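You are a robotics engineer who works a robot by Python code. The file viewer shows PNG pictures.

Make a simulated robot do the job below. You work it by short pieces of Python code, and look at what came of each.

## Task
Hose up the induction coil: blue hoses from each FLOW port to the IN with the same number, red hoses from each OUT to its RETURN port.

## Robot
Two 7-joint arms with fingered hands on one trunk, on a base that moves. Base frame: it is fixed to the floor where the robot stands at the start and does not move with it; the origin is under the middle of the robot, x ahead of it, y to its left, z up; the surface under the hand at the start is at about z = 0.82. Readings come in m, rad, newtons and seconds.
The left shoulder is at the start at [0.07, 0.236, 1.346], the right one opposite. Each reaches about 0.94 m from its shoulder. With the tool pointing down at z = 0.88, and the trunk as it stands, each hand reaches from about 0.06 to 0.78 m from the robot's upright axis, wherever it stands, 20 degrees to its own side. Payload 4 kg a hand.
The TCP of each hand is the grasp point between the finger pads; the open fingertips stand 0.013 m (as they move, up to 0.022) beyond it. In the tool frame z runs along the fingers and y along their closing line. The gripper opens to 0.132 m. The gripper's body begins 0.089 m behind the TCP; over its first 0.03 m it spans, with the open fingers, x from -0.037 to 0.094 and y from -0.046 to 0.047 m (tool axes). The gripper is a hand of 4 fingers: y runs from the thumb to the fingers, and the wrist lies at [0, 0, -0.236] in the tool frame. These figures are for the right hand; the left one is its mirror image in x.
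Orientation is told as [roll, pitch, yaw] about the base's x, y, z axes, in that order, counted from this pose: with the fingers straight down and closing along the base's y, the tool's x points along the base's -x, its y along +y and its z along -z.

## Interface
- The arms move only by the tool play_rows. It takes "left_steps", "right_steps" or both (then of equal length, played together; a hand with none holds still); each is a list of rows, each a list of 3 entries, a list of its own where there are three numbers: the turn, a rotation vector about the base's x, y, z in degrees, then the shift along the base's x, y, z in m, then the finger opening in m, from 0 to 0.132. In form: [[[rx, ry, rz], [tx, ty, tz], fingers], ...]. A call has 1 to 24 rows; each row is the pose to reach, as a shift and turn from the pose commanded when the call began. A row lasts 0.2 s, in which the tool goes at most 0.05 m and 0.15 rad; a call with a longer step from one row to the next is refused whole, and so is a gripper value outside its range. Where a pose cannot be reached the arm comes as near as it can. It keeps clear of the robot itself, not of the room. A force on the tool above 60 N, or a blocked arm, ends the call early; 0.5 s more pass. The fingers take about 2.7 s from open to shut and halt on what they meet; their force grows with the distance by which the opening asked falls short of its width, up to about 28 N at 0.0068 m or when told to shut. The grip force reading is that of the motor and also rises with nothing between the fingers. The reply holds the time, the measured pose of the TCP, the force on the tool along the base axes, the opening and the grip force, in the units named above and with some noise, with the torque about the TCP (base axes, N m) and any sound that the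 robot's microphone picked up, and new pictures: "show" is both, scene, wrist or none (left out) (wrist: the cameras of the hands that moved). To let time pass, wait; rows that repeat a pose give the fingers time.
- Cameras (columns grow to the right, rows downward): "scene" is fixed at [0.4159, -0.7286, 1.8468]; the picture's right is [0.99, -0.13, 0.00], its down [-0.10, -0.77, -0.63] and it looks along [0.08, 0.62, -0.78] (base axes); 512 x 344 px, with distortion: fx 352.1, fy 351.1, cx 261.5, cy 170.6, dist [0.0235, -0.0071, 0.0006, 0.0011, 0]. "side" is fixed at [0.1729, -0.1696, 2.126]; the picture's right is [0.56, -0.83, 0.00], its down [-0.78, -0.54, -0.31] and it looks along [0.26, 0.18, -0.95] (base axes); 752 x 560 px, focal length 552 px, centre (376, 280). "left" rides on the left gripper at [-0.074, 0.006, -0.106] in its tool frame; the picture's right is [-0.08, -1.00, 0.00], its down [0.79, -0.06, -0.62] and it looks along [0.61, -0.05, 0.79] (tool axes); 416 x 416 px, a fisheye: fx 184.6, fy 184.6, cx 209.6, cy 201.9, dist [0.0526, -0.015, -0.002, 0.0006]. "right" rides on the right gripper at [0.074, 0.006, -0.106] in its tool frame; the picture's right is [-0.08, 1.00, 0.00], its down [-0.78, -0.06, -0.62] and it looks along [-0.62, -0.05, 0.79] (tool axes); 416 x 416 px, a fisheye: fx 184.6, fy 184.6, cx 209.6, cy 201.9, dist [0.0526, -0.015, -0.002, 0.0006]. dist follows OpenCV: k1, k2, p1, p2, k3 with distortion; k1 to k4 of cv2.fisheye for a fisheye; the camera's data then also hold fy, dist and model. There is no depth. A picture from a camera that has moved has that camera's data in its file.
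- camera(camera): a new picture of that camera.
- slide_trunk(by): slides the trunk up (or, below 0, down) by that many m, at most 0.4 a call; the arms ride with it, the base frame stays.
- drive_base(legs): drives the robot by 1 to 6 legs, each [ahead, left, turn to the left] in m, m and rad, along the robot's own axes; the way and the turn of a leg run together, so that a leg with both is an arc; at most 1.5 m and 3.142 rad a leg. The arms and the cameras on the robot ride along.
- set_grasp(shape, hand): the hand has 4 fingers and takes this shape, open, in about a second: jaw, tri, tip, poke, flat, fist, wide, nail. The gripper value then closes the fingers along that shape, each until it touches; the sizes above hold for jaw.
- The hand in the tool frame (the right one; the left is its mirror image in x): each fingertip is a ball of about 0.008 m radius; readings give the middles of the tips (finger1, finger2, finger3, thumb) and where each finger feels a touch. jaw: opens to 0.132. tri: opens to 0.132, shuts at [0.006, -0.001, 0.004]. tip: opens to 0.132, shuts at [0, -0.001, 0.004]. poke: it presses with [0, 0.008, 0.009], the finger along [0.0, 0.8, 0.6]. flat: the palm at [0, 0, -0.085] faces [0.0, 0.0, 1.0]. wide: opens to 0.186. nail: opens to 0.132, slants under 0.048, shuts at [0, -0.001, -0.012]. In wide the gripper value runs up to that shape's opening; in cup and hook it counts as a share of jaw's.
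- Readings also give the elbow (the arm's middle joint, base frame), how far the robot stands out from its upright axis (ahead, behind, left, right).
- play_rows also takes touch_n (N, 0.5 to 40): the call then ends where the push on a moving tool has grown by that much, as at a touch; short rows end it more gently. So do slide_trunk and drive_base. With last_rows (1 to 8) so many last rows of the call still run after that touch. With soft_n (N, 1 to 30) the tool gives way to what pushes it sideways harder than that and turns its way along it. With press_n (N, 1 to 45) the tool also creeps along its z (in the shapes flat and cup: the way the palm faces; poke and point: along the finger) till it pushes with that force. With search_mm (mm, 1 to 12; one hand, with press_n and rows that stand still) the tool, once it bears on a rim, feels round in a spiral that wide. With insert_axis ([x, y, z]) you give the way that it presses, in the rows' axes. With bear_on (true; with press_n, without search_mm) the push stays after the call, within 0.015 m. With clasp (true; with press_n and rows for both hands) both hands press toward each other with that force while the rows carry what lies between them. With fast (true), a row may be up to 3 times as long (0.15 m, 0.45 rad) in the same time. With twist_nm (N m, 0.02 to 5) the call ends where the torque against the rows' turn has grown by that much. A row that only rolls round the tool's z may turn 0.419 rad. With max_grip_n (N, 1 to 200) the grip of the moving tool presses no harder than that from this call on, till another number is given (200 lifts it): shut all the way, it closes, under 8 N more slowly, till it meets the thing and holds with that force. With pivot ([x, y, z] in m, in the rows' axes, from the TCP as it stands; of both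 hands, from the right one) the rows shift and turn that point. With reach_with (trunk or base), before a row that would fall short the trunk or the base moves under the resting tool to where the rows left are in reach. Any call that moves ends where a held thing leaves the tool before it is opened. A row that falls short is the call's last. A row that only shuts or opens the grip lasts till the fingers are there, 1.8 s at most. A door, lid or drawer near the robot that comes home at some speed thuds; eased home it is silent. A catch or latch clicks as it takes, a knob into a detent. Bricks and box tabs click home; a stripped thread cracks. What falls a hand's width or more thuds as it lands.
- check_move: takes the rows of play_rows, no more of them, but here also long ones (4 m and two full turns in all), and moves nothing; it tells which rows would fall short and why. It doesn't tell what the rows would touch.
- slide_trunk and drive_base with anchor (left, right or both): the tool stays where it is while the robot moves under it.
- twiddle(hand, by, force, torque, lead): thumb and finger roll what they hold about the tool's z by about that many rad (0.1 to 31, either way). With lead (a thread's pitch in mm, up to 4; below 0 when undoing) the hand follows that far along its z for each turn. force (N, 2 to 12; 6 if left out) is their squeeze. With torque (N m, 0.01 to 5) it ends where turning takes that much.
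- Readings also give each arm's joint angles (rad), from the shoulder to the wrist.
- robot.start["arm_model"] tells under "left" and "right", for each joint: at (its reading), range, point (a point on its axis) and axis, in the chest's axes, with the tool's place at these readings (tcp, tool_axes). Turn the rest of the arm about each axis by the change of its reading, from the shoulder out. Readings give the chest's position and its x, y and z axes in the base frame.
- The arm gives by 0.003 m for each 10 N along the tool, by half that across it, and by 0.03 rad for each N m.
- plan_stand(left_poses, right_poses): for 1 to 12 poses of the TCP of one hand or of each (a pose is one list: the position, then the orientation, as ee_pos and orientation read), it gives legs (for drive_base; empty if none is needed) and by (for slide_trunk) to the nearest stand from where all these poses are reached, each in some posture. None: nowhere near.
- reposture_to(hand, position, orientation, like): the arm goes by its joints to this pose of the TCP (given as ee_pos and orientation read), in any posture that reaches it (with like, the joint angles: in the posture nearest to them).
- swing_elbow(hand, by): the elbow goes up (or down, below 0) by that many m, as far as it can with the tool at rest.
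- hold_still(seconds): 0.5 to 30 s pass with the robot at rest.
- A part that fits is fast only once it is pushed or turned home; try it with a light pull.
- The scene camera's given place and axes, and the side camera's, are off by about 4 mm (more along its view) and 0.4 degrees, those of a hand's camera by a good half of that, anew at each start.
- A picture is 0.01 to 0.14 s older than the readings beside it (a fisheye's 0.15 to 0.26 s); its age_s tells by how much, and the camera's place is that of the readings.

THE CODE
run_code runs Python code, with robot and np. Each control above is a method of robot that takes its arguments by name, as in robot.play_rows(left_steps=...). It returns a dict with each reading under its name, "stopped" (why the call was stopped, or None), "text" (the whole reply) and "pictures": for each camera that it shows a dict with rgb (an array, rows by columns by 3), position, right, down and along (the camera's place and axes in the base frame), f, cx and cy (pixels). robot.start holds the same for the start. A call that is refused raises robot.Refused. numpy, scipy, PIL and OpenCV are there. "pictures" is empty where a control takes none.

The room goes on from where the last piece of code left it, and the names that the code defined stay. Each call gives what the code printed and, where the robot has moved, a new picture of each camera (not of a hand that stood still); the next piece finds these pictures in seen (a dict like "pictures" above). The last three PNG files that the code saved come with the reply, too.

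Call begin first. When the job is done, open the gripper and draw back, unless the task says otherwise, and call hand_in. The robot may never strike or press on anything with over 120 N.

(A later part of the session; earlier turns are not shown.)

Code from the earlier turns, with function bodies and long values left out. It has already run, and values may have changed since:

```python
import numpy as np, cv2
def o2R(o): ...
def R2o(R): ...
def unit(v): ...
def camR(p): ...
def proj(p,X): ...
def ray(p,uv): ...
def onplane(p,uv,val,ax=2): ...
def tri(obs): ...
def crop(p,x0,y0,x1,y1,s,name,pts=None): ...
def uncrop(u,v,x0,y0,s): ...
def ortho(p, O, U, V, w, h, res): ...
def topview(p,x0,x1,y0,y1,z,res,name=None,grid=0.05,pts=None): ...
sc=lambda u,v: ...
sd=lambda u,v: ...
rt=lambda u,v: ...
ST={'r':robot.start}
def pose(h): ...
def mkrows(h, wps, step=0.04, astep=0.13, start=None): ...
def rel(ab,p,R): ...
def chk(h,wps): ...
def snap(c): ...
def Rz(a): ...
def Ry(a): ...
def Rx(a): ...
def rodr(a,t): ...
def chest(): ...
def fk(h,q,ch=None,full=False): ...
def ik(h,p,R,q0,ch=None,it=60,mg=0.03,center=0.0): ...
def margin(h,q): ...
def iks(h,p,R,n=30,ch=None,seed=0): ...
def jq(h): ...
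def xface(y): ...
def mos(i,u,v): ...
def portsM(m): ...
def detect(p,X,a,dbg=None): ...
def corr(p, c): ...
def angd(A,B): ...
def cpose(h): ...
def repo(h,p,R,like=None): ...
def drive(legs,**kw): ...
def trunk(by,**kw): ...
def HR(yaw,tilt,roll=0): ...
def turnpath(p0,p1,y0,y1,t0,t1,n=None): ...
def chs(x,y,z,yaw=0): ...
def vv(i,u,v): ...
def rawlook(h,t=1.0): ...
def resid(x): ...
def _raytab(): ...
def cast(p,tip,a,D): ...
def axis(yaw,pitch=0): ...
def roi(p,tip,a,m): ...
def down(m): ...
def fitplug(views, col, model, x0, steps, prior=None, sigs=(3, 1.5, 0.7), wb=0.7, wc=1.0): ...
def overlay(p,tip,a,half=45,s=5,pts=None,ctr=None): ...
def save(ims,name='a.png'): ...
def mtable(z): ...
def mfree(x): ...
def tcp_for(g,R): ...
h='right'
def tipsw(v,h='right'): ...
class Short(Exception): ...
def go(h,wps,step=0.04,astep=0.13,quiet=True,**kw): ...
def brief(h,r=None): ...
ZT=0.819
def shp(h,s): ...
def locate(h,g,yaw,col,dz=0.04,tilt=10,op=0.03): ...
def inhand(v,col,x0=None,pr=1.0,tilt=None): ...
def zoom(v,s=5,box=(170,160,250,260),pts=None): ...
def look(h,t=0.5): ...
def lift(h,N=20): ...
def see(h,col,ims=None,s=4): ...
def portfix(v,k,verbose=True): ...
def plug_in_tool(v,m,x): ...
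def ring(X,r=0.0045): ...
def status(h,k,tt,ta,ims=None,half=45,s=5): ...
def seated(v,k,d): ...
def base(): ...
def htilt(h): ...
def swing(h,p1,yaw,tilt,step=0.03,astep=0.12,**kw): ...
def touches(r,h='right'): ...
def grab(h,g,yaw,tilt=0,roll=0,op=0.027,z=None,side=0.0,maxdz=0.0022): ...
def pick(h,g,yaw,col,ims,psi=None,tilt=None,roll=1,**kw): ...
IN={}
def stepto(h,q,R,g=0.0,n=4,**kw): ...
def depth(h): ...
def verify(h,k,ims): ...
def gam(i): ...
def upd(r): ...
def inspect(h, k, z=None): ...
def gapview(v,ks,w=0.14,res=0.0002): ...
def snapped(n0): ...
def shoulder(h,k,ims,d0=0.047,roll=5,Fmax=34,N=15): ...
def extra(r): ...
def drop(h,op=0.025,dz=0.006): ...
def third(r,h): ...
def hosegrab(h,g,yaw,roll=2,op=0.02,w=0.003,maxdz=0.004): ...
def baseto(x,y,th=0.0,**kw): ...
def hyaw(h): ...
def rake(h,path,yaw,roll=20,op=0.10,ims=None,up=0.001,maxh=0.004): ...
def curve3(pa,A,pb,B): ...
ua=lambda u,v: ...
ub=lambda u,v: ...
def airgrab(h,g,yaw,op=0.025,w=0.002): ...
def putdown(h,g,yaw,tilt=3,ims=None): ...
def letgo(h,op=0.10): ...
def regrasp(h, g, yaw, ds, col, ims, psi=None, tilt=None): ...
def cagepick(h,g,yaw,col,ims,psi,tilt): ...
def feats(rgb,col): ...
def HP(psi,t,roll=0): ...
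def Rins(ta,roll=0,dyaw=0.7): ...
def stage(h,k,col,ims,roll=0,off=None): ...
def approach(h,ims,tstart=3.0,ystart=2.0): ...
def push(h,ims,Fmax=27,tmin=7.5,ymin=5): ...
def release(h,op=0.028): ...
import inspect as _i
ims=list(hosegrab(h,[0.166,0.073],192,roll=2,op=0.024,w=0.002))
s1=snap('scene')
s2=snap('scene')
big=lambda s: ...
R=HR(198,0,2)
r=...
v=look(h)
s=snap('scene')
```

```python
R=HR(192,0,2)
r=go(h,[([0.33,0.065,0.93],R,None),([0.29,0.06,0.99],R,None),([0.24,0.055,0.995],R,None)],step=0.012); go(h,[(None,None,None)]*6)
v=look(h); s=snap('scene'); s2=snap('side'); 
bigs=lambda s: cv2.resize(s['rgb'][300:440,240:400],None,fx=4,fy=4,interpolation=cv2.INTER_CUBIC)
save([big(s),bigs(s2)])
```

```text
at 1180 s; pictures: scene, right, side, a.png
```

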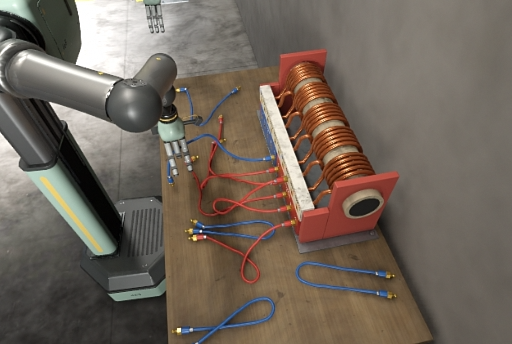

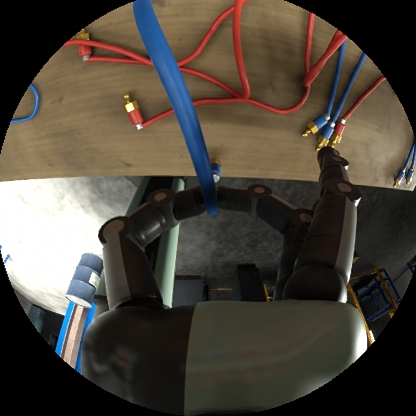

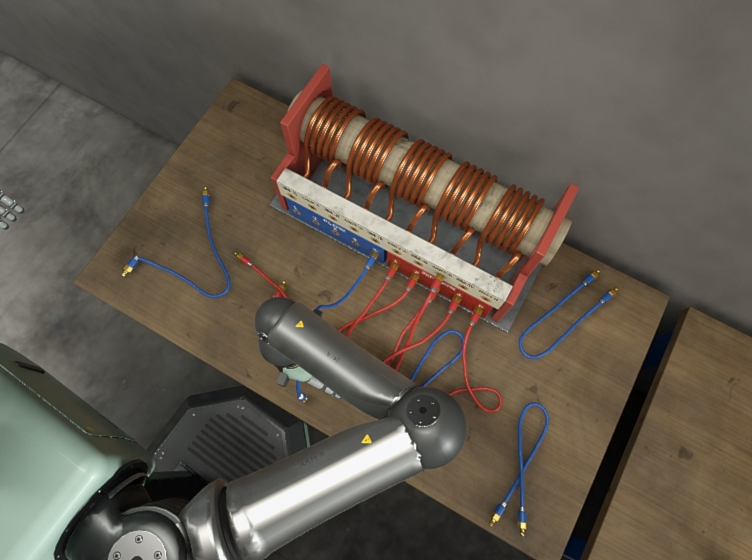

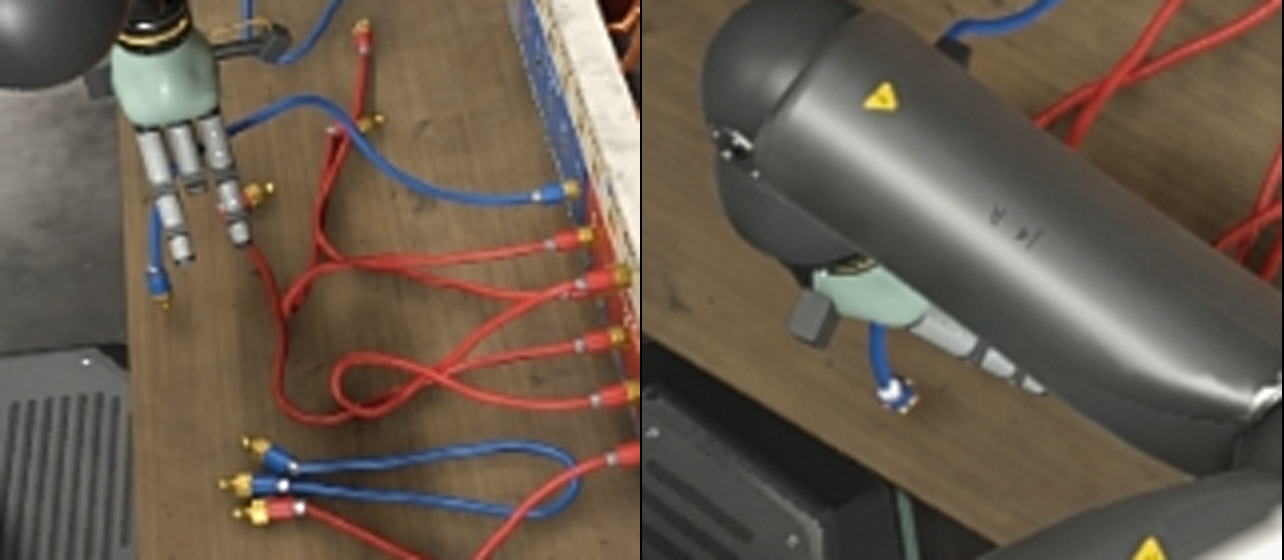

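```python
X,e=tri([(s,(171.2,185.8)),(v,(217,163))]); print(X,e)
p,R=cpose(h); dz=X[2]-0.817; z0=p[2]-dz; tip=np.array([X[0],X[1],0.819]); L=np.linalg.norm(np.array([p[0],p[1],z0])-tip); print(z0,L)
wp=[([p[0],p[1],z0],R,None)]
a0=np.arctan2(z0-0.819,p[0]-tip[0])
for t in np.linspace(0,1,7)[1:]:
    a=a0+(np.radians(14)-a0)*t; l=L+0.012*t+0.004
    wp.append(([tip[0]+l*np.cos(a),p[1]+0.005*t,0.819+l*np.sin(a)],R,None))
print(np.round([w[0] for w in wp],3))
r=go(h,wp,step=0.008); go(h,[(None,None,None)]*4)
v=look(h); s=snap('scene'); save([big(s)]); topview(v,0.1,0.4,-0.12,0.25,0.828,0.0005,'t1.png')
```

```text
[0.1948 0.0361 0.8553] [0.023125629070786642, 0.05268179309974617]
0.9567494315348569 0.14618941840930263
[[0.24  0.055 0.957]
 [0.266 0.056 0.954]
 [0.289 0.057 0.941]
 [0.309 0.058 0.925]
 [0.327 0.058 0.906]
 [0.342 0.059 0.883]
 [0.352 0.06  0.858]]
at 1190 s; pictures: scene, right, side, a.png, t1.png
```

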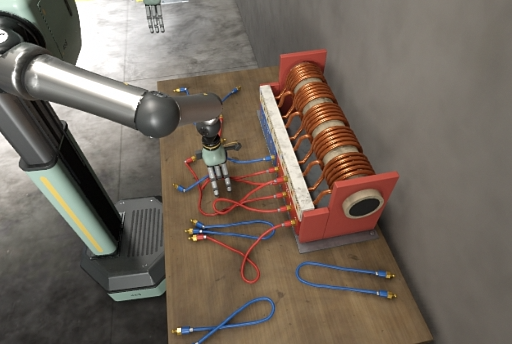

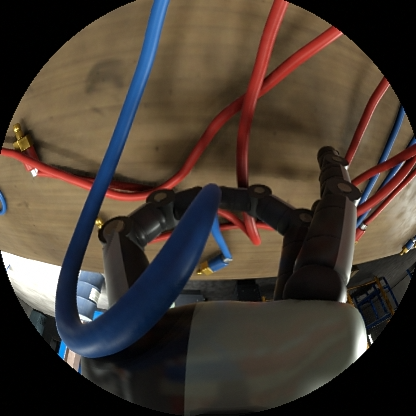

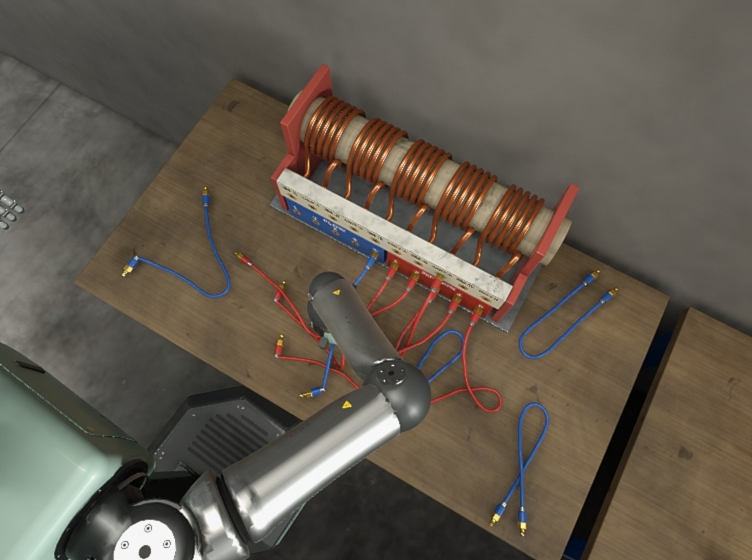

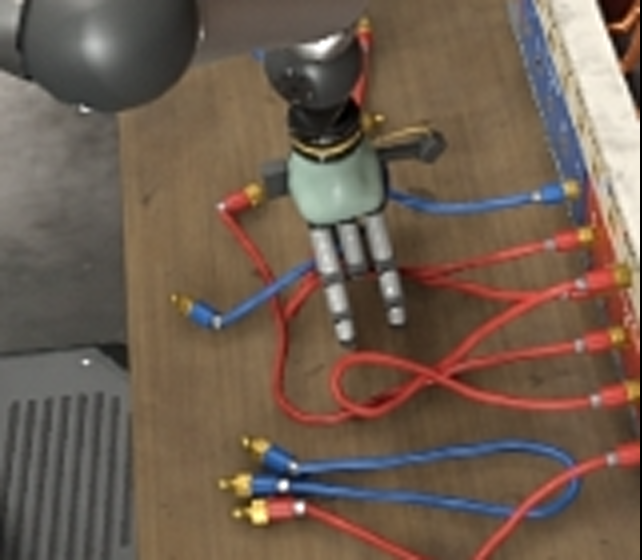

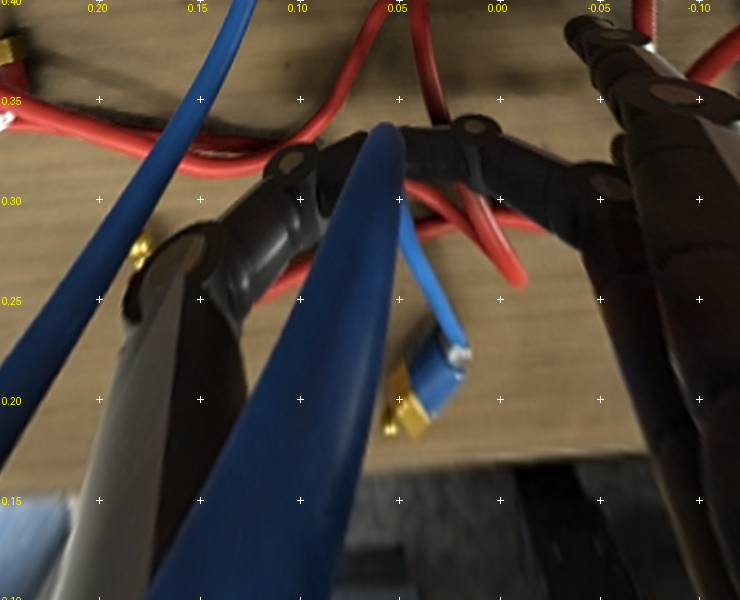

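```python
p,R=cpose(h); r=go(h,[([0.366,0.025,0.865],R,None)],step=0.006); go(h,[(None,None,None)]*3); s1=snap('scene')
go(h,[(None,None,0.02)]*4); s2=snap('scene'); letgo(h,0.10); p,R=cpose(h); go(h,[(p+[-0.03,0,0.05],R,None)],step=0.015)
v=look(h); s=snap('scene'); save([big(s1),big(s2)]); topview(v,0.1,0.45,-0.15,0.3,0.828,0.0005,'t1.png')
```

```text
at 1201 s; pictures: scene, right, side, a.png, t1.png
```

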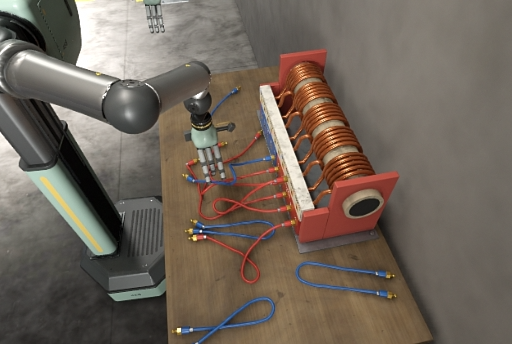

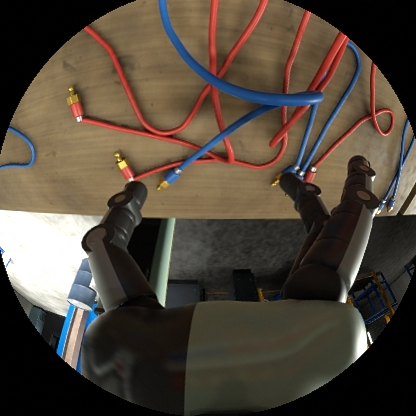

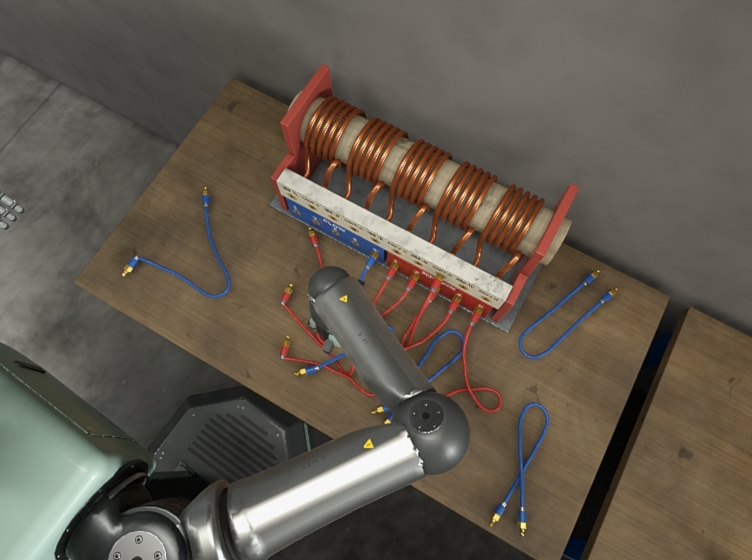

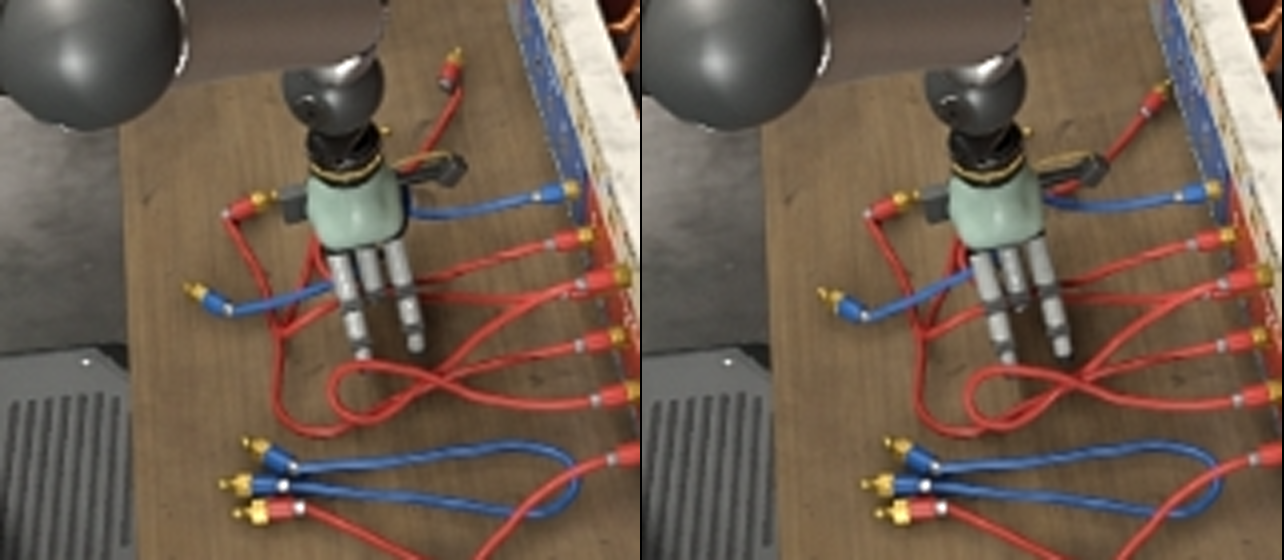

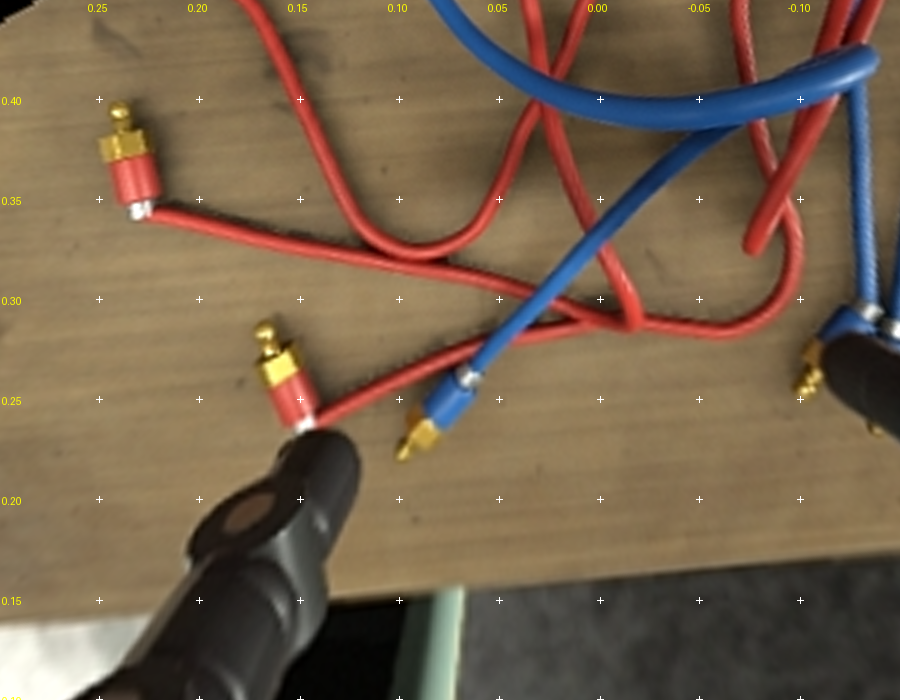

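```python
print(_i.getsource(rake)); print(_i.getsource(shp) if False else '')
swing(h,[0.262,0.062,0.93],150,0); go(h,[(None,None,0.04)]*3)
g,yaw,o=locate(h,[0.253,0.071],140,'b',tilt=0,dz=0.06,op=0.04); v=look(h); save([o]); topview(v,0.15,0.35,-0.05,0.2,0.826,0.0003,'t1.png')
```

```text
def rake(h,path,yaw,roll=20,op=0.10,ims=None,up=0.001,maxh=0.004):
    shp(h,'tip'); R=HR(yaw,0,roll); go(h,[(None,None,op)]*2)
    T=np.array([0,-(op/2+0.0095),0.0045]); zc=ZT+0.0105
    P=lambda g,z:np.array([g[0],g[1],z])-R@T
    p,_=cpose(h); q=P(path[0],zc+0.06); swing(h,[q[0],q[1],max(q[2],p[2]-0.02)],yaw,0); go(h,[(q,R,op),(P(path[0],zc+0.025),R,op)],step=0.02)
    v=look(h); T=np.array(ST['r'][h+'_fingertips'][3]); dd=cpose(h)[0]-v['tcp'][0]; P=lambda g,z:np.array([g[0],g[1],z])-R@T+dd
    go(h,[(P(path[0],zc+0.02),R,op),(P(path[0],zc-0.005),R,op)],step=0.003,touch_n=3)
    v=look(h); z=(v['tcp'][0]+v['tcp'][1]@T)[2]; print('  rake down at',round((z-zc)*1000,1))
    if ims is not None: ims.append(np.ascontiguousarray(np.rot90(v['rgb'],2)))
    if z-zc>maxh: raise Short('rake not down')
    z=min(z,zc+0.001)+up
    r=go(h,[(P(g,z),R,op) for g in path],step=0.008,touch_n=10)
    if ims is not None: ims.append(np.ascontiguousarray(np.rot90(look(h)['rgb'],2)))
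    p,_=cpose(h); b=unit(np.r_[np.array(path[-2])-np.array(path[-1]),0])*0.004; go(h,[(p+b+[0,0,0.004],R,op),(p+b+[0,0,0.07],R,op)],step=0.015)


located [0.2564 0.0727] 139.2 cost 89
at 1208 s; pictures: scene, right, side, a.png, t1.png
```

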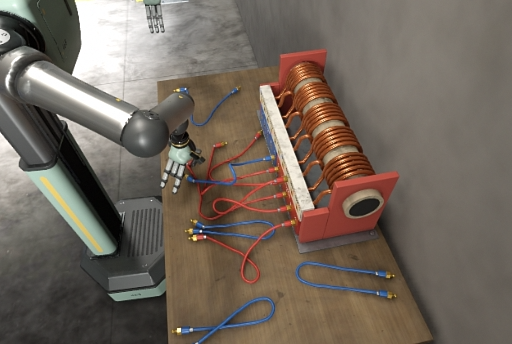

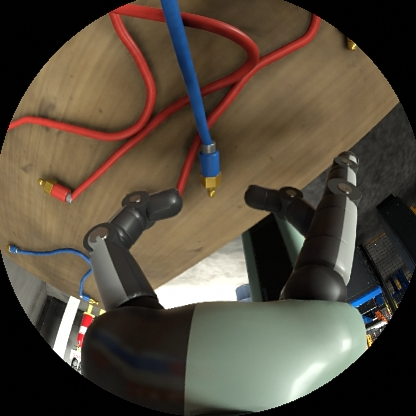

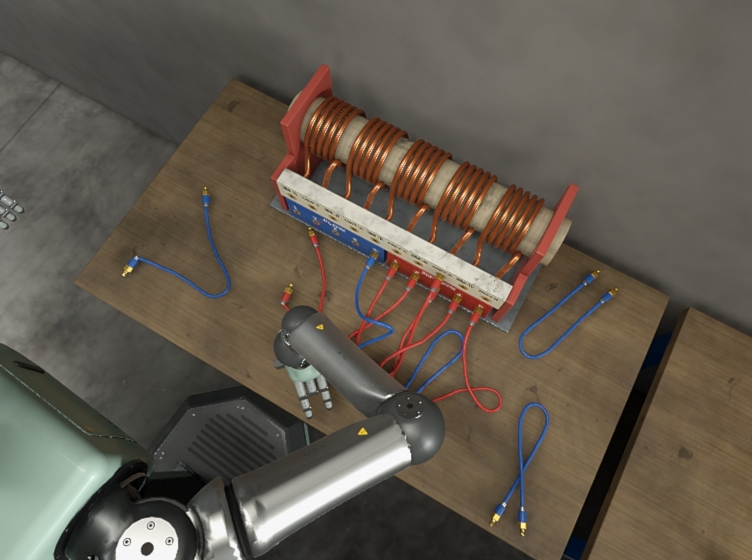

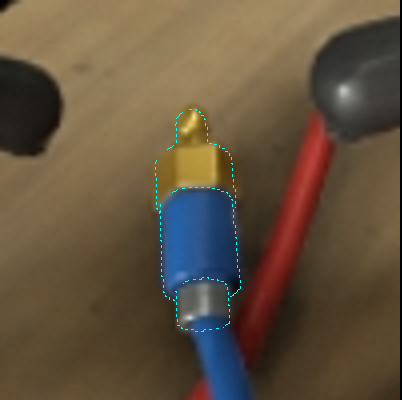

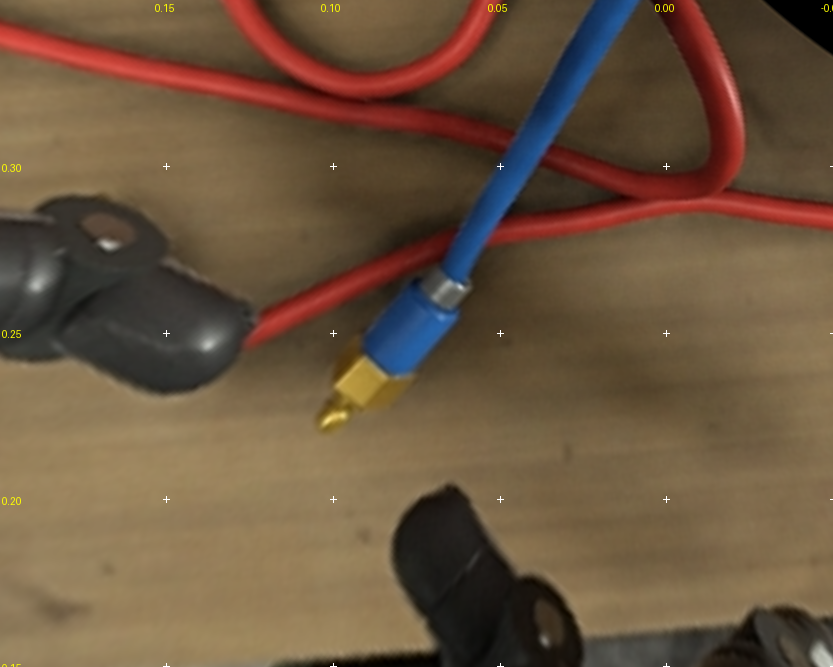

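```python
def tipslide(h,g,yaw,g2,yaw2,ims,op=0.026,roll=4,N=3,dz=0.0015,side=0.0):
    shp(h,'tip'); go(h,[(None,None,op)]*4,max_grip_n=N); T=np.array([0,-0.001,0.004]); zc=ZT+0.0095
    R=HR(yaw,0,roll); P=lambda g,z,R:np.array([g[0],g[1],z])-R@T
    q=P(g,zc+0.05,R); swing(h,q,yaw,0); go(h,[(q,R,op),(P(g,zc+0.028,R),R,op)],step=0.012)
    v=look(h); dd=cpose(h)[0]-v['tcp'][0]; ims.append(zoom(v,2,(110,110,310,270)))
    go(h,[(P(g,zc-0.003,R)+dd+side*R[:,1],R,op)],step=0.003,touch_n=3)
    v=look(h); z=(v['tcp'][0]+v['tcp'][1]@T)[2]; print('  down at',round((z-zc)*1000,1),touches(ST['r'],h)); ims.append(zoom(v,2,(110,110,310,270)))
    if z-zc>0.006: raise Short('not down')
    go(h,[(P(g,z+0.0008,R)+dd,R,op)]); r=go(h,[(None,None,0.012)]*5); print('  w',r[h+'_grip_width'],r[h+'_grip_force'],touches(r,h))
    wp=[]
    for t in np.linspace(0,1,6)[1:]:
        Rt=HR(yaw+(yaw2-yaw)*t,0,roll); wp.append((P(np.array(g)*(1-t)+np.array(g2)*t,z+dz,Rt)+dd,Rt,None))
    try: go(h,wp,step=0.008,astep=0.08)
    except Short as e: print(e)
    ims.append(zoom(look(h),2,(110,110,310,270)))
    try: go(h,[(None,None,0.032)]*3)
    except Short: go(h,[(None,None,0.032)]*3)
    p,R=cpose(h); go(h,[(p+[0,0,0.06],R,None)],step=0.012); shp(h,'nail')
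ims=[]; tipslide(h,[0.239,0.0865],152,[0.20,0.045],172,ims); v=look(h); save(ims); topview(v,0.15,0.35,-0.05,0.2,0.826,0.0003,'t1.png')
```

```text
>> stopped in row 9 (right hand): touch
  down at 7.9 []
Traceback (most recent call last):
  File "code104", line 19, in <module>
    ims=[]; tipslide(h,[0.239,0.0865],152,[0.20,0.045],172,ims); v=look(h); save(ims); topview(v,0.15,0.35,-0.05,0.2,0.826,0.0003,'t1.png')
            ~~~~~~~~^^^^^^^^^^^^^^^^^^^^^^^^^^^^^^^^^^^^^^^^^^^
  File "code104", line 8, in tipslide
    if z-zc>0.006: raise Short('not down')
                   ^^^^^^^^^^^^^^^^^^^^^^^
Short: not down
at 1218 s; pictures: scene, right, side
```

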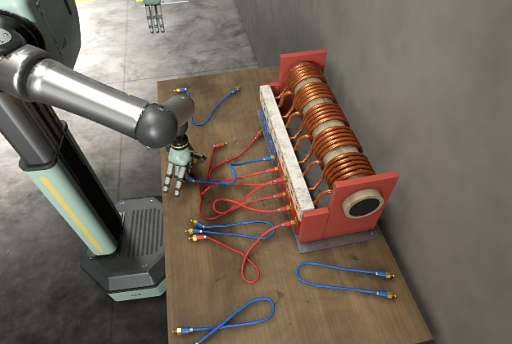

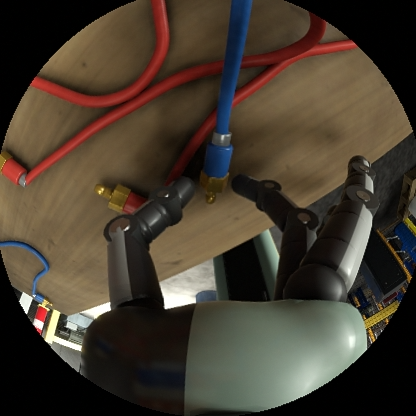

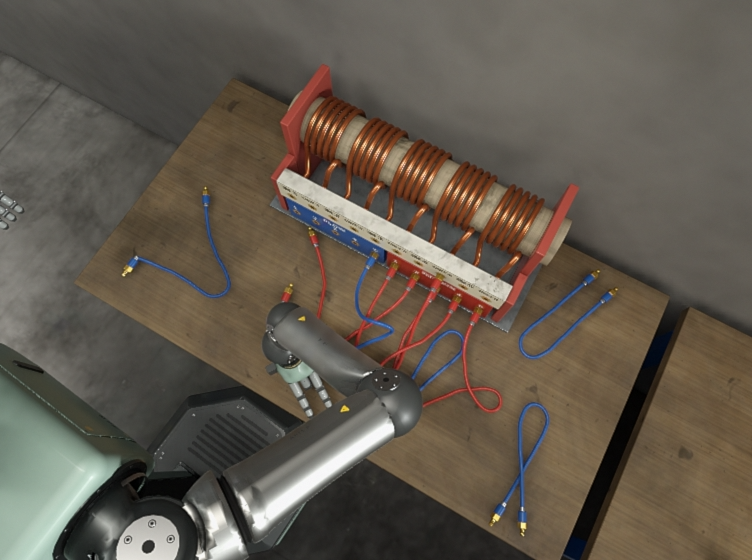

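```python
p,R=cpose(h); T=np.array([0,-0.001,0.004]); zc=ZT+0.0095; fw=-R[:,0]; lf=R[:,1]; lf=unit(lf*[1,1,0])
go(h,[(p+[0,0,0.004],R,None)]); q=p+fw*0.008+lf*0.0035; go(h,[(q+[0,0,0.004],R,None)])
go(h,[(q+[0,0,-0.012],R,None)],step=0.003,touch_n=3)
v=look(h); z=(v['tcp'][0]+v['tcp'][1]@T)[2]; print('  down at',round((z-zc)*1000,1),touches(ST['r'],h)); save([zoom(v,3,(110,110,310,270))])
```

```text
>> stopped in row 5 (right hand): touch
  down at 3.5 ['right_touch: [-, -, -, [0.0, -0.0249, 0.0147]]']
at 1221 s; pictures: scene, right, side, a.png
```

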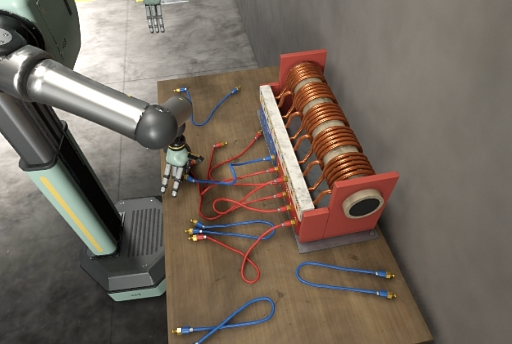

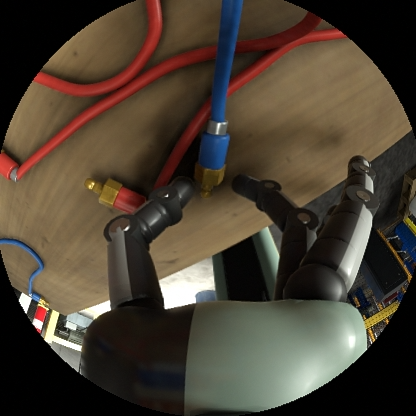

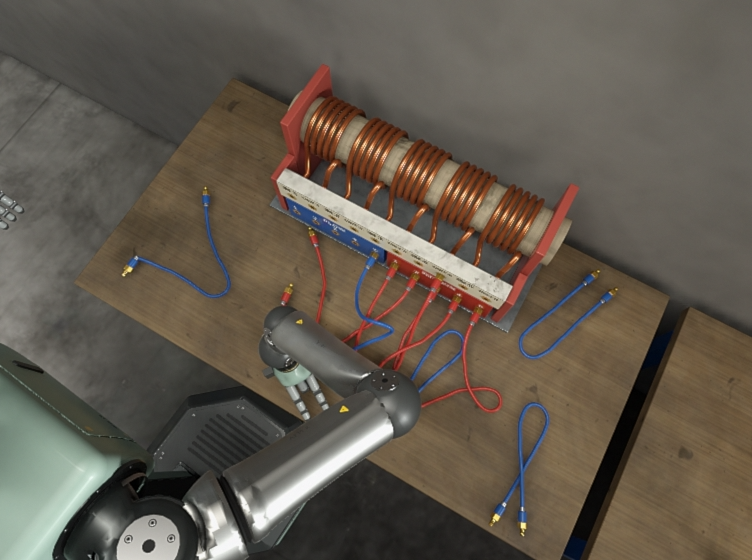

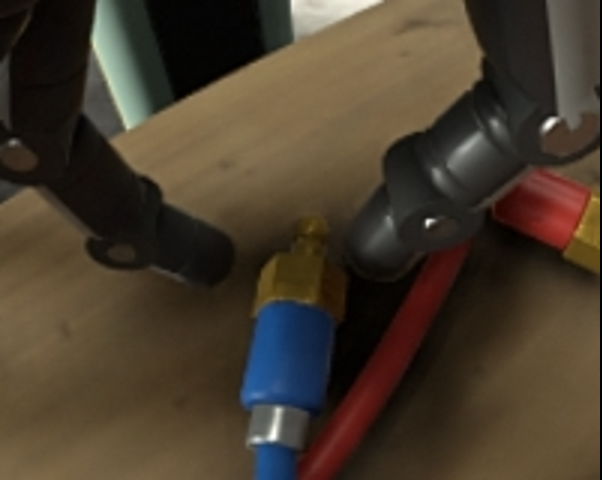

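```python
p,R=cpose(h); q=p-fw*0.006+lf*0.004+[0,0,0.001]; go(h,[(q,R,None)],step=0.003)
r=go(h,[(None,None,0.012)]*5); print('  w',r[h+'_grip_width'],r[h+'_grip_force'],touches(r,h)); ims=[zoom(look(h),2,(110,110,310,270))]
g=(q+R@T)[:2]; z=(q+R@T)[2]; g2=np.array([0.198,0.045]); wp=[]
for t in np.linspace(0,1,6)[1:]:
    Rt=HR(152+20*t,0,4); wp.append((np.r_[g*(1-t)+g2*t,z+0.0005]-Rt@T,Rt,None))
try: go(h,wp,step=0.008,astep=0.08)
except Short as e: print(e)
ims.append(zoom(look(h),2,(110,110,310,270)))
try: go(h,[(None,None,0.032)]*3)
except Short: go(h,[(None,None,0.032)]*3)
p,R=cpose(h); go(h,[(p+[0.02,0,0.06],R,None)],step=0.012); shp(h,'nail'); v=look(h); save(ims); topview(v,0.15,0.35,-0.05,0.2,0.826,0.0003,'t1.png')
```

```text
w 0.0163 2.9 ['right_touch: [-, [0.0011, 0.0112, 0.0078], -, [0.0015, -0.009, 0.0073]]']
at 1232 s; pictures: scene, right, side, a.png, t1.png
```

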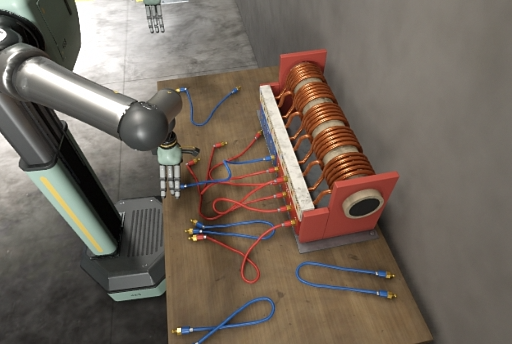

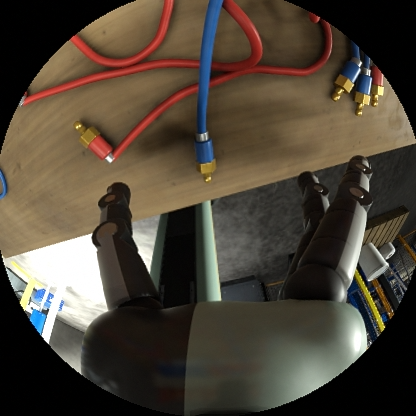

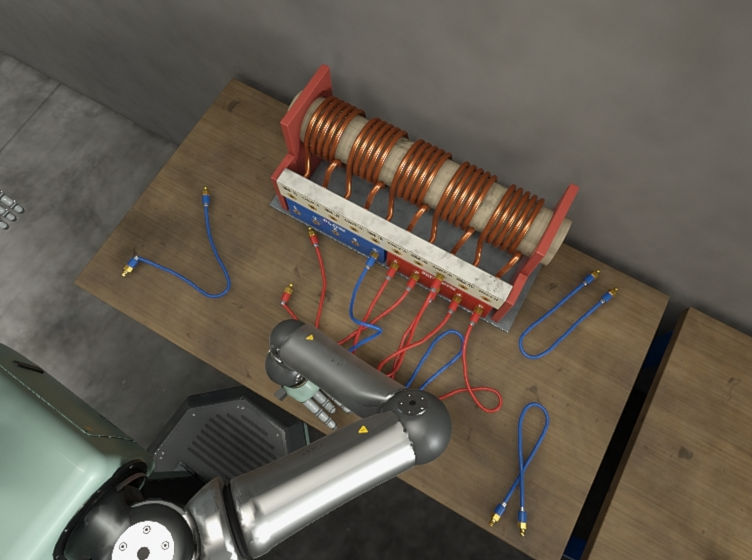

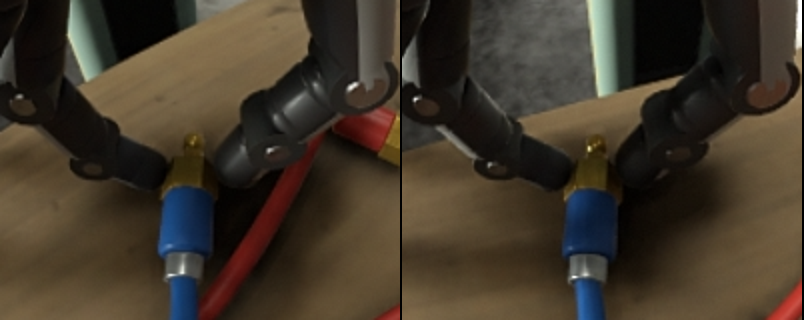

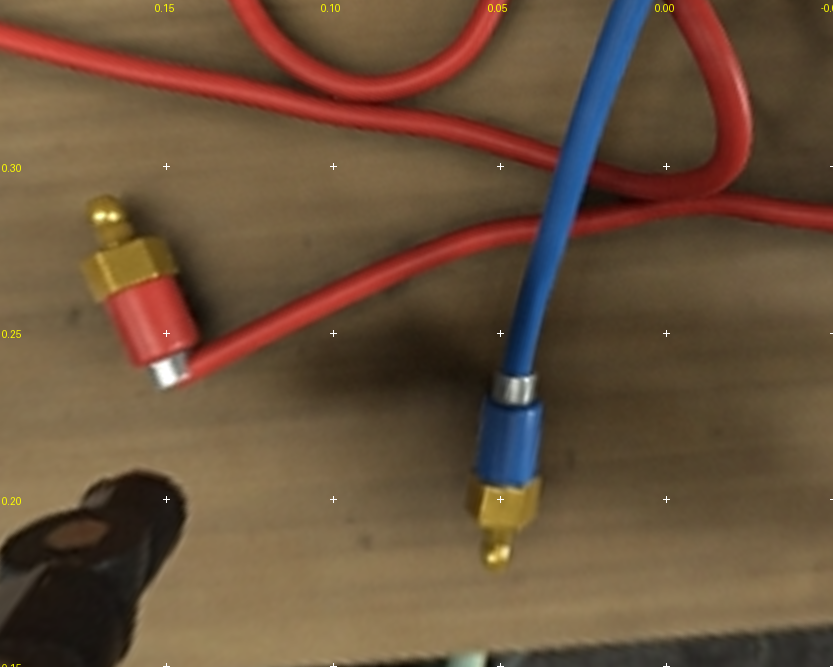

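```python
ims=[]; v,xa,m=pick(h,[0.224,0.046],174,'b',ims,roll=1.5); save(ims); print(plug_in_tool(v,m,xa))
```

```text
located [0.2246 0.0474] 173.8 cost 110
   >> stopped in row 9 (right hand): touch
  down at dz -0.5 ['right_touch: [-, -, -, [0.0063, -0.016, -0.003]]']
  shut w 0.0179 ['right_touch: [[0.0234, 0.1011, -0.0048], [0.0003, 0.009, -0.0113], -, [0.0004, -0.0121, -0.0096]]']
  held w 0.015 gf 8.9
  in hand [ 0.6 -1.8 -0.8] [-3.1 -3.4] 181
(array([-0.0422, -0.0051, -0.0007]), array([-0.9715, -0.0537,  0.2308]))
at 1244 s; pictures: scene, right, side, a.png
```

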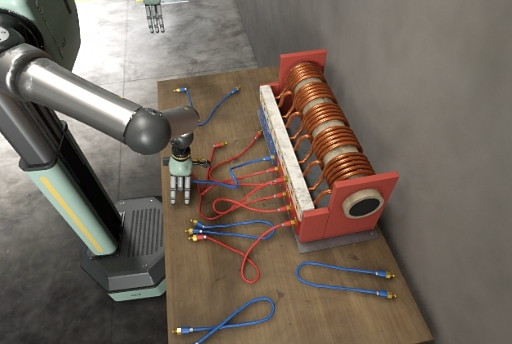

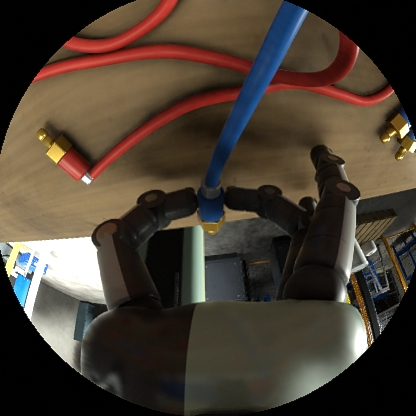

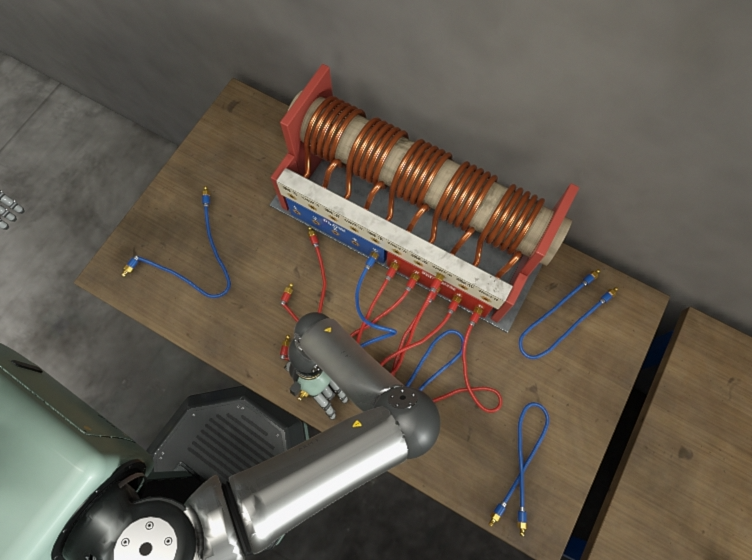

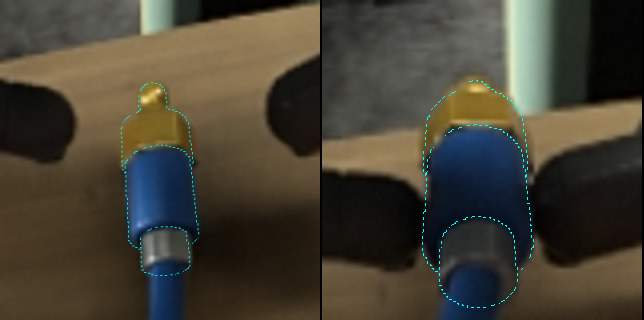

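```python
swing(h,[0.25,0.04,0.98],175,10,step=0.02); r=go(h,[(None,None,0.0)]*3,max_grip_n=22); print(r[h+'_grip_force'])
swing(h,[0.30,0.03,1.05],100,10,step=0.02); swing(h,[0.34,0.04,1.06],10,10,step=0.02); s1=snap('scene')
baseto(-0.105,0.07,0); print(pose(h)[0]); ims=[]; v,xa,m=see(h,'b',ims); save([big(s1)]+ims)
```

```text
9.8
base [-0.1037, 0.0769, -0.001] None
[ 0.3645 -0.1092  1.0581]
  in hand [-1.1 -2.1 -1.2] [-0.6 24.3] 197
at 1256 s; pictures: scene, right, left, side, a.png
```

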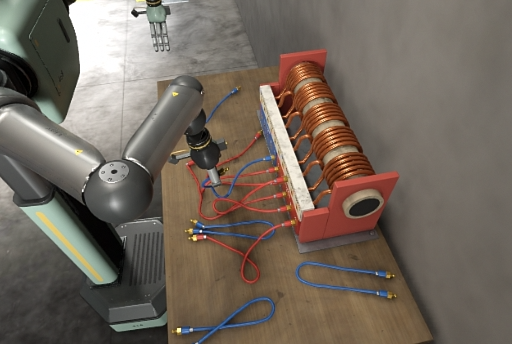

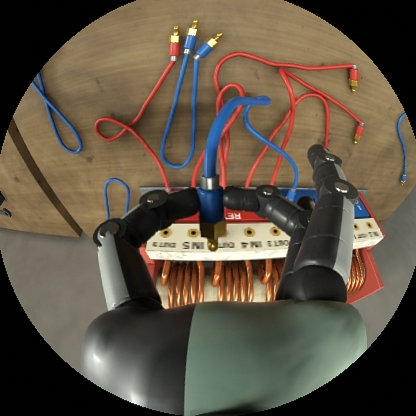

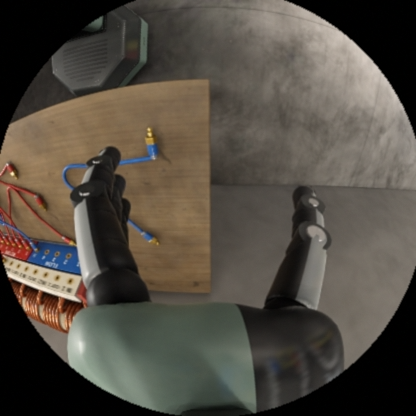

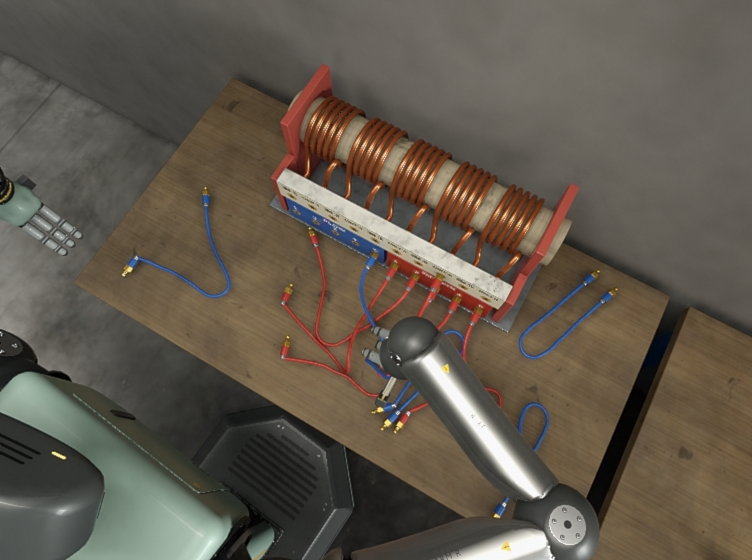

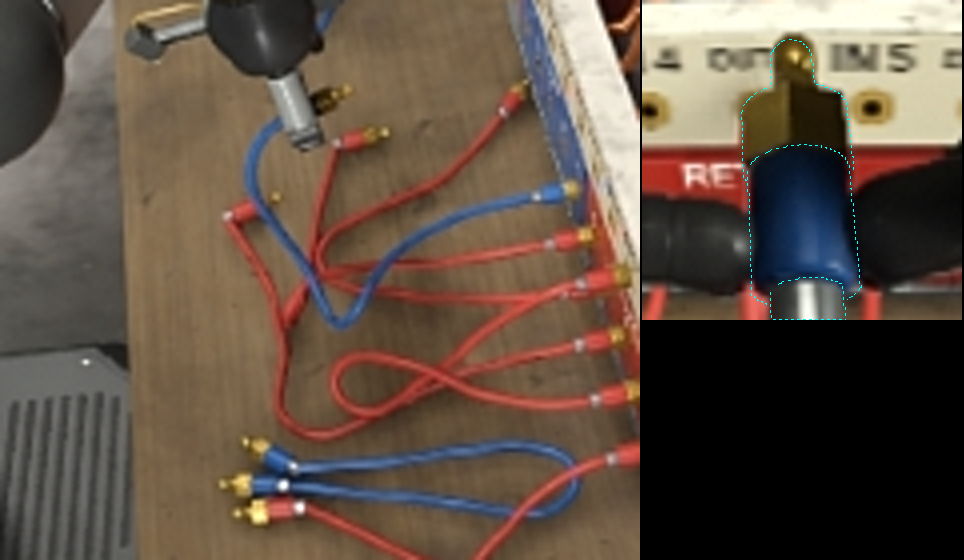

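```python
ims=[]; xa=stage(h,18,'b',ims,roll=30); print(IN['tt'],IN['ta'],Rins(IN['ta'])[1])
RI=HP(3,0,30)
save(ims)
```

```text
in hand [-1.2 -1.9 -1.2] [-1.2 22.1] 217
[-0.0406 -0.0037 -0.0195] [-0.9775 -0.0192 -0.2101] [  1.8028 -12.1323]
('h', 'wps')
at 1259 s; pictures: scene, right, side, a.png
```

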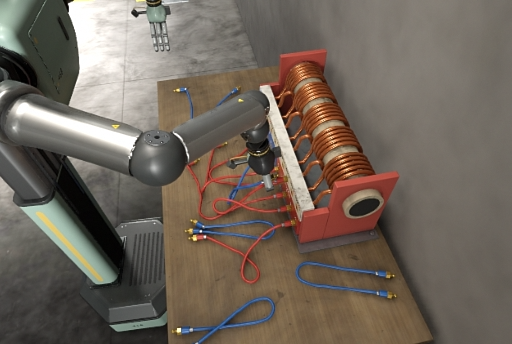

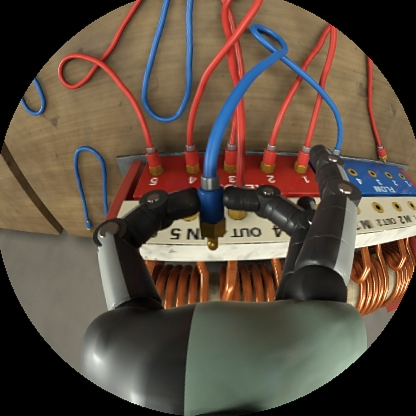

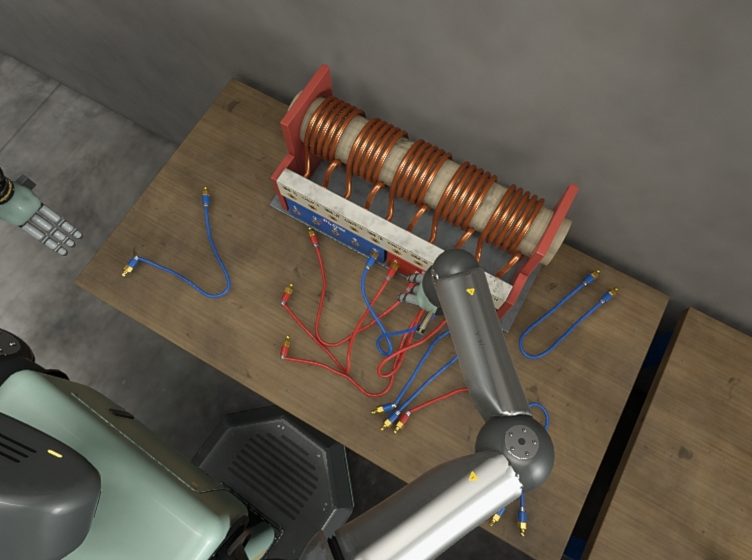

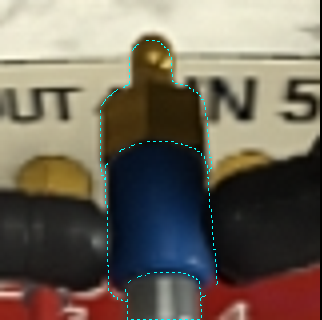

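```python
ims=[]; approach(h,ims); print(touches(ST['r'],h)); save(ims)
```

```text
hand yaw,tilt [  1.8 -12.1] -> [ 2.  -4.1]
  no ports seen
  tip-port (n,l,z) mm [-14.4  -1.3   1.2] axis [ 0.99  -0.056  0.126] F [ 0.1 -0.1 -0.1] ee-cam [-0.4  0.2 -1. ] cmd-cam [-0.5  1.4 -1.3]
  no ports seen
  tip-port (n,l,z) mm [-5.5 -0.  -2. ] axis [ 0.99  -0.056  0.127] F [ 0.2  0.3 -0.4] ee-cam [-1.3 -0.3  0.6] cmd-cam [-0.   1.4  0.3]
['right_touch: [-, [0.0002, 0.0081, -0.0115], -, [0.0005, -0.0097, -0.0124]]']
at 1264 s; pictures: scene, right, side, a.png
```

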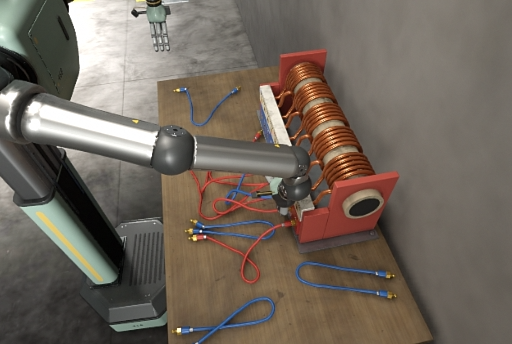

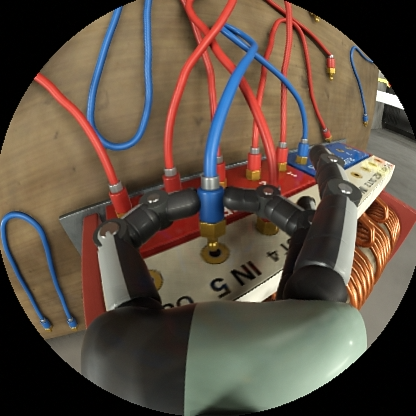

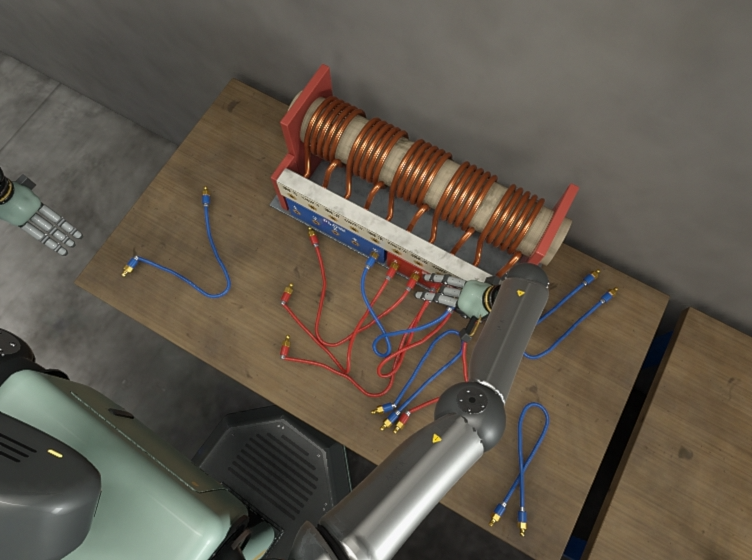

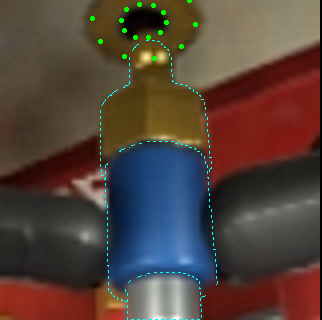

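```python
ims=[]; ok=push(h,ims,tup=3.0); print('ok',ok)
if ok: release(h)
save(ims)
```

```text
## heard: snap
   -2:-0/0/-0 1:0/0/-0 3:-1/0/-0 5:-5/0/-1 7:-8/0/-2 9:-9/0/-2 11:-6/1/-2 14:-6/-0/-3 16:-11/1/-0 18:-13/0/-0 20:-18/-0/0 21:-21/-1/1 23:-22/-1/1 25:-19/-1/-0 T [0.06, -0.21, 0.01] gf 28.2 3rd
  depth [17.2 -3.3  8.8] snap True
ok True
  released [-1.5 -1.6 -0. ] [-0.1 -0.7  0.2] 0.0287 []
at 1284 s; pictures: scene, right, side, a.png
```

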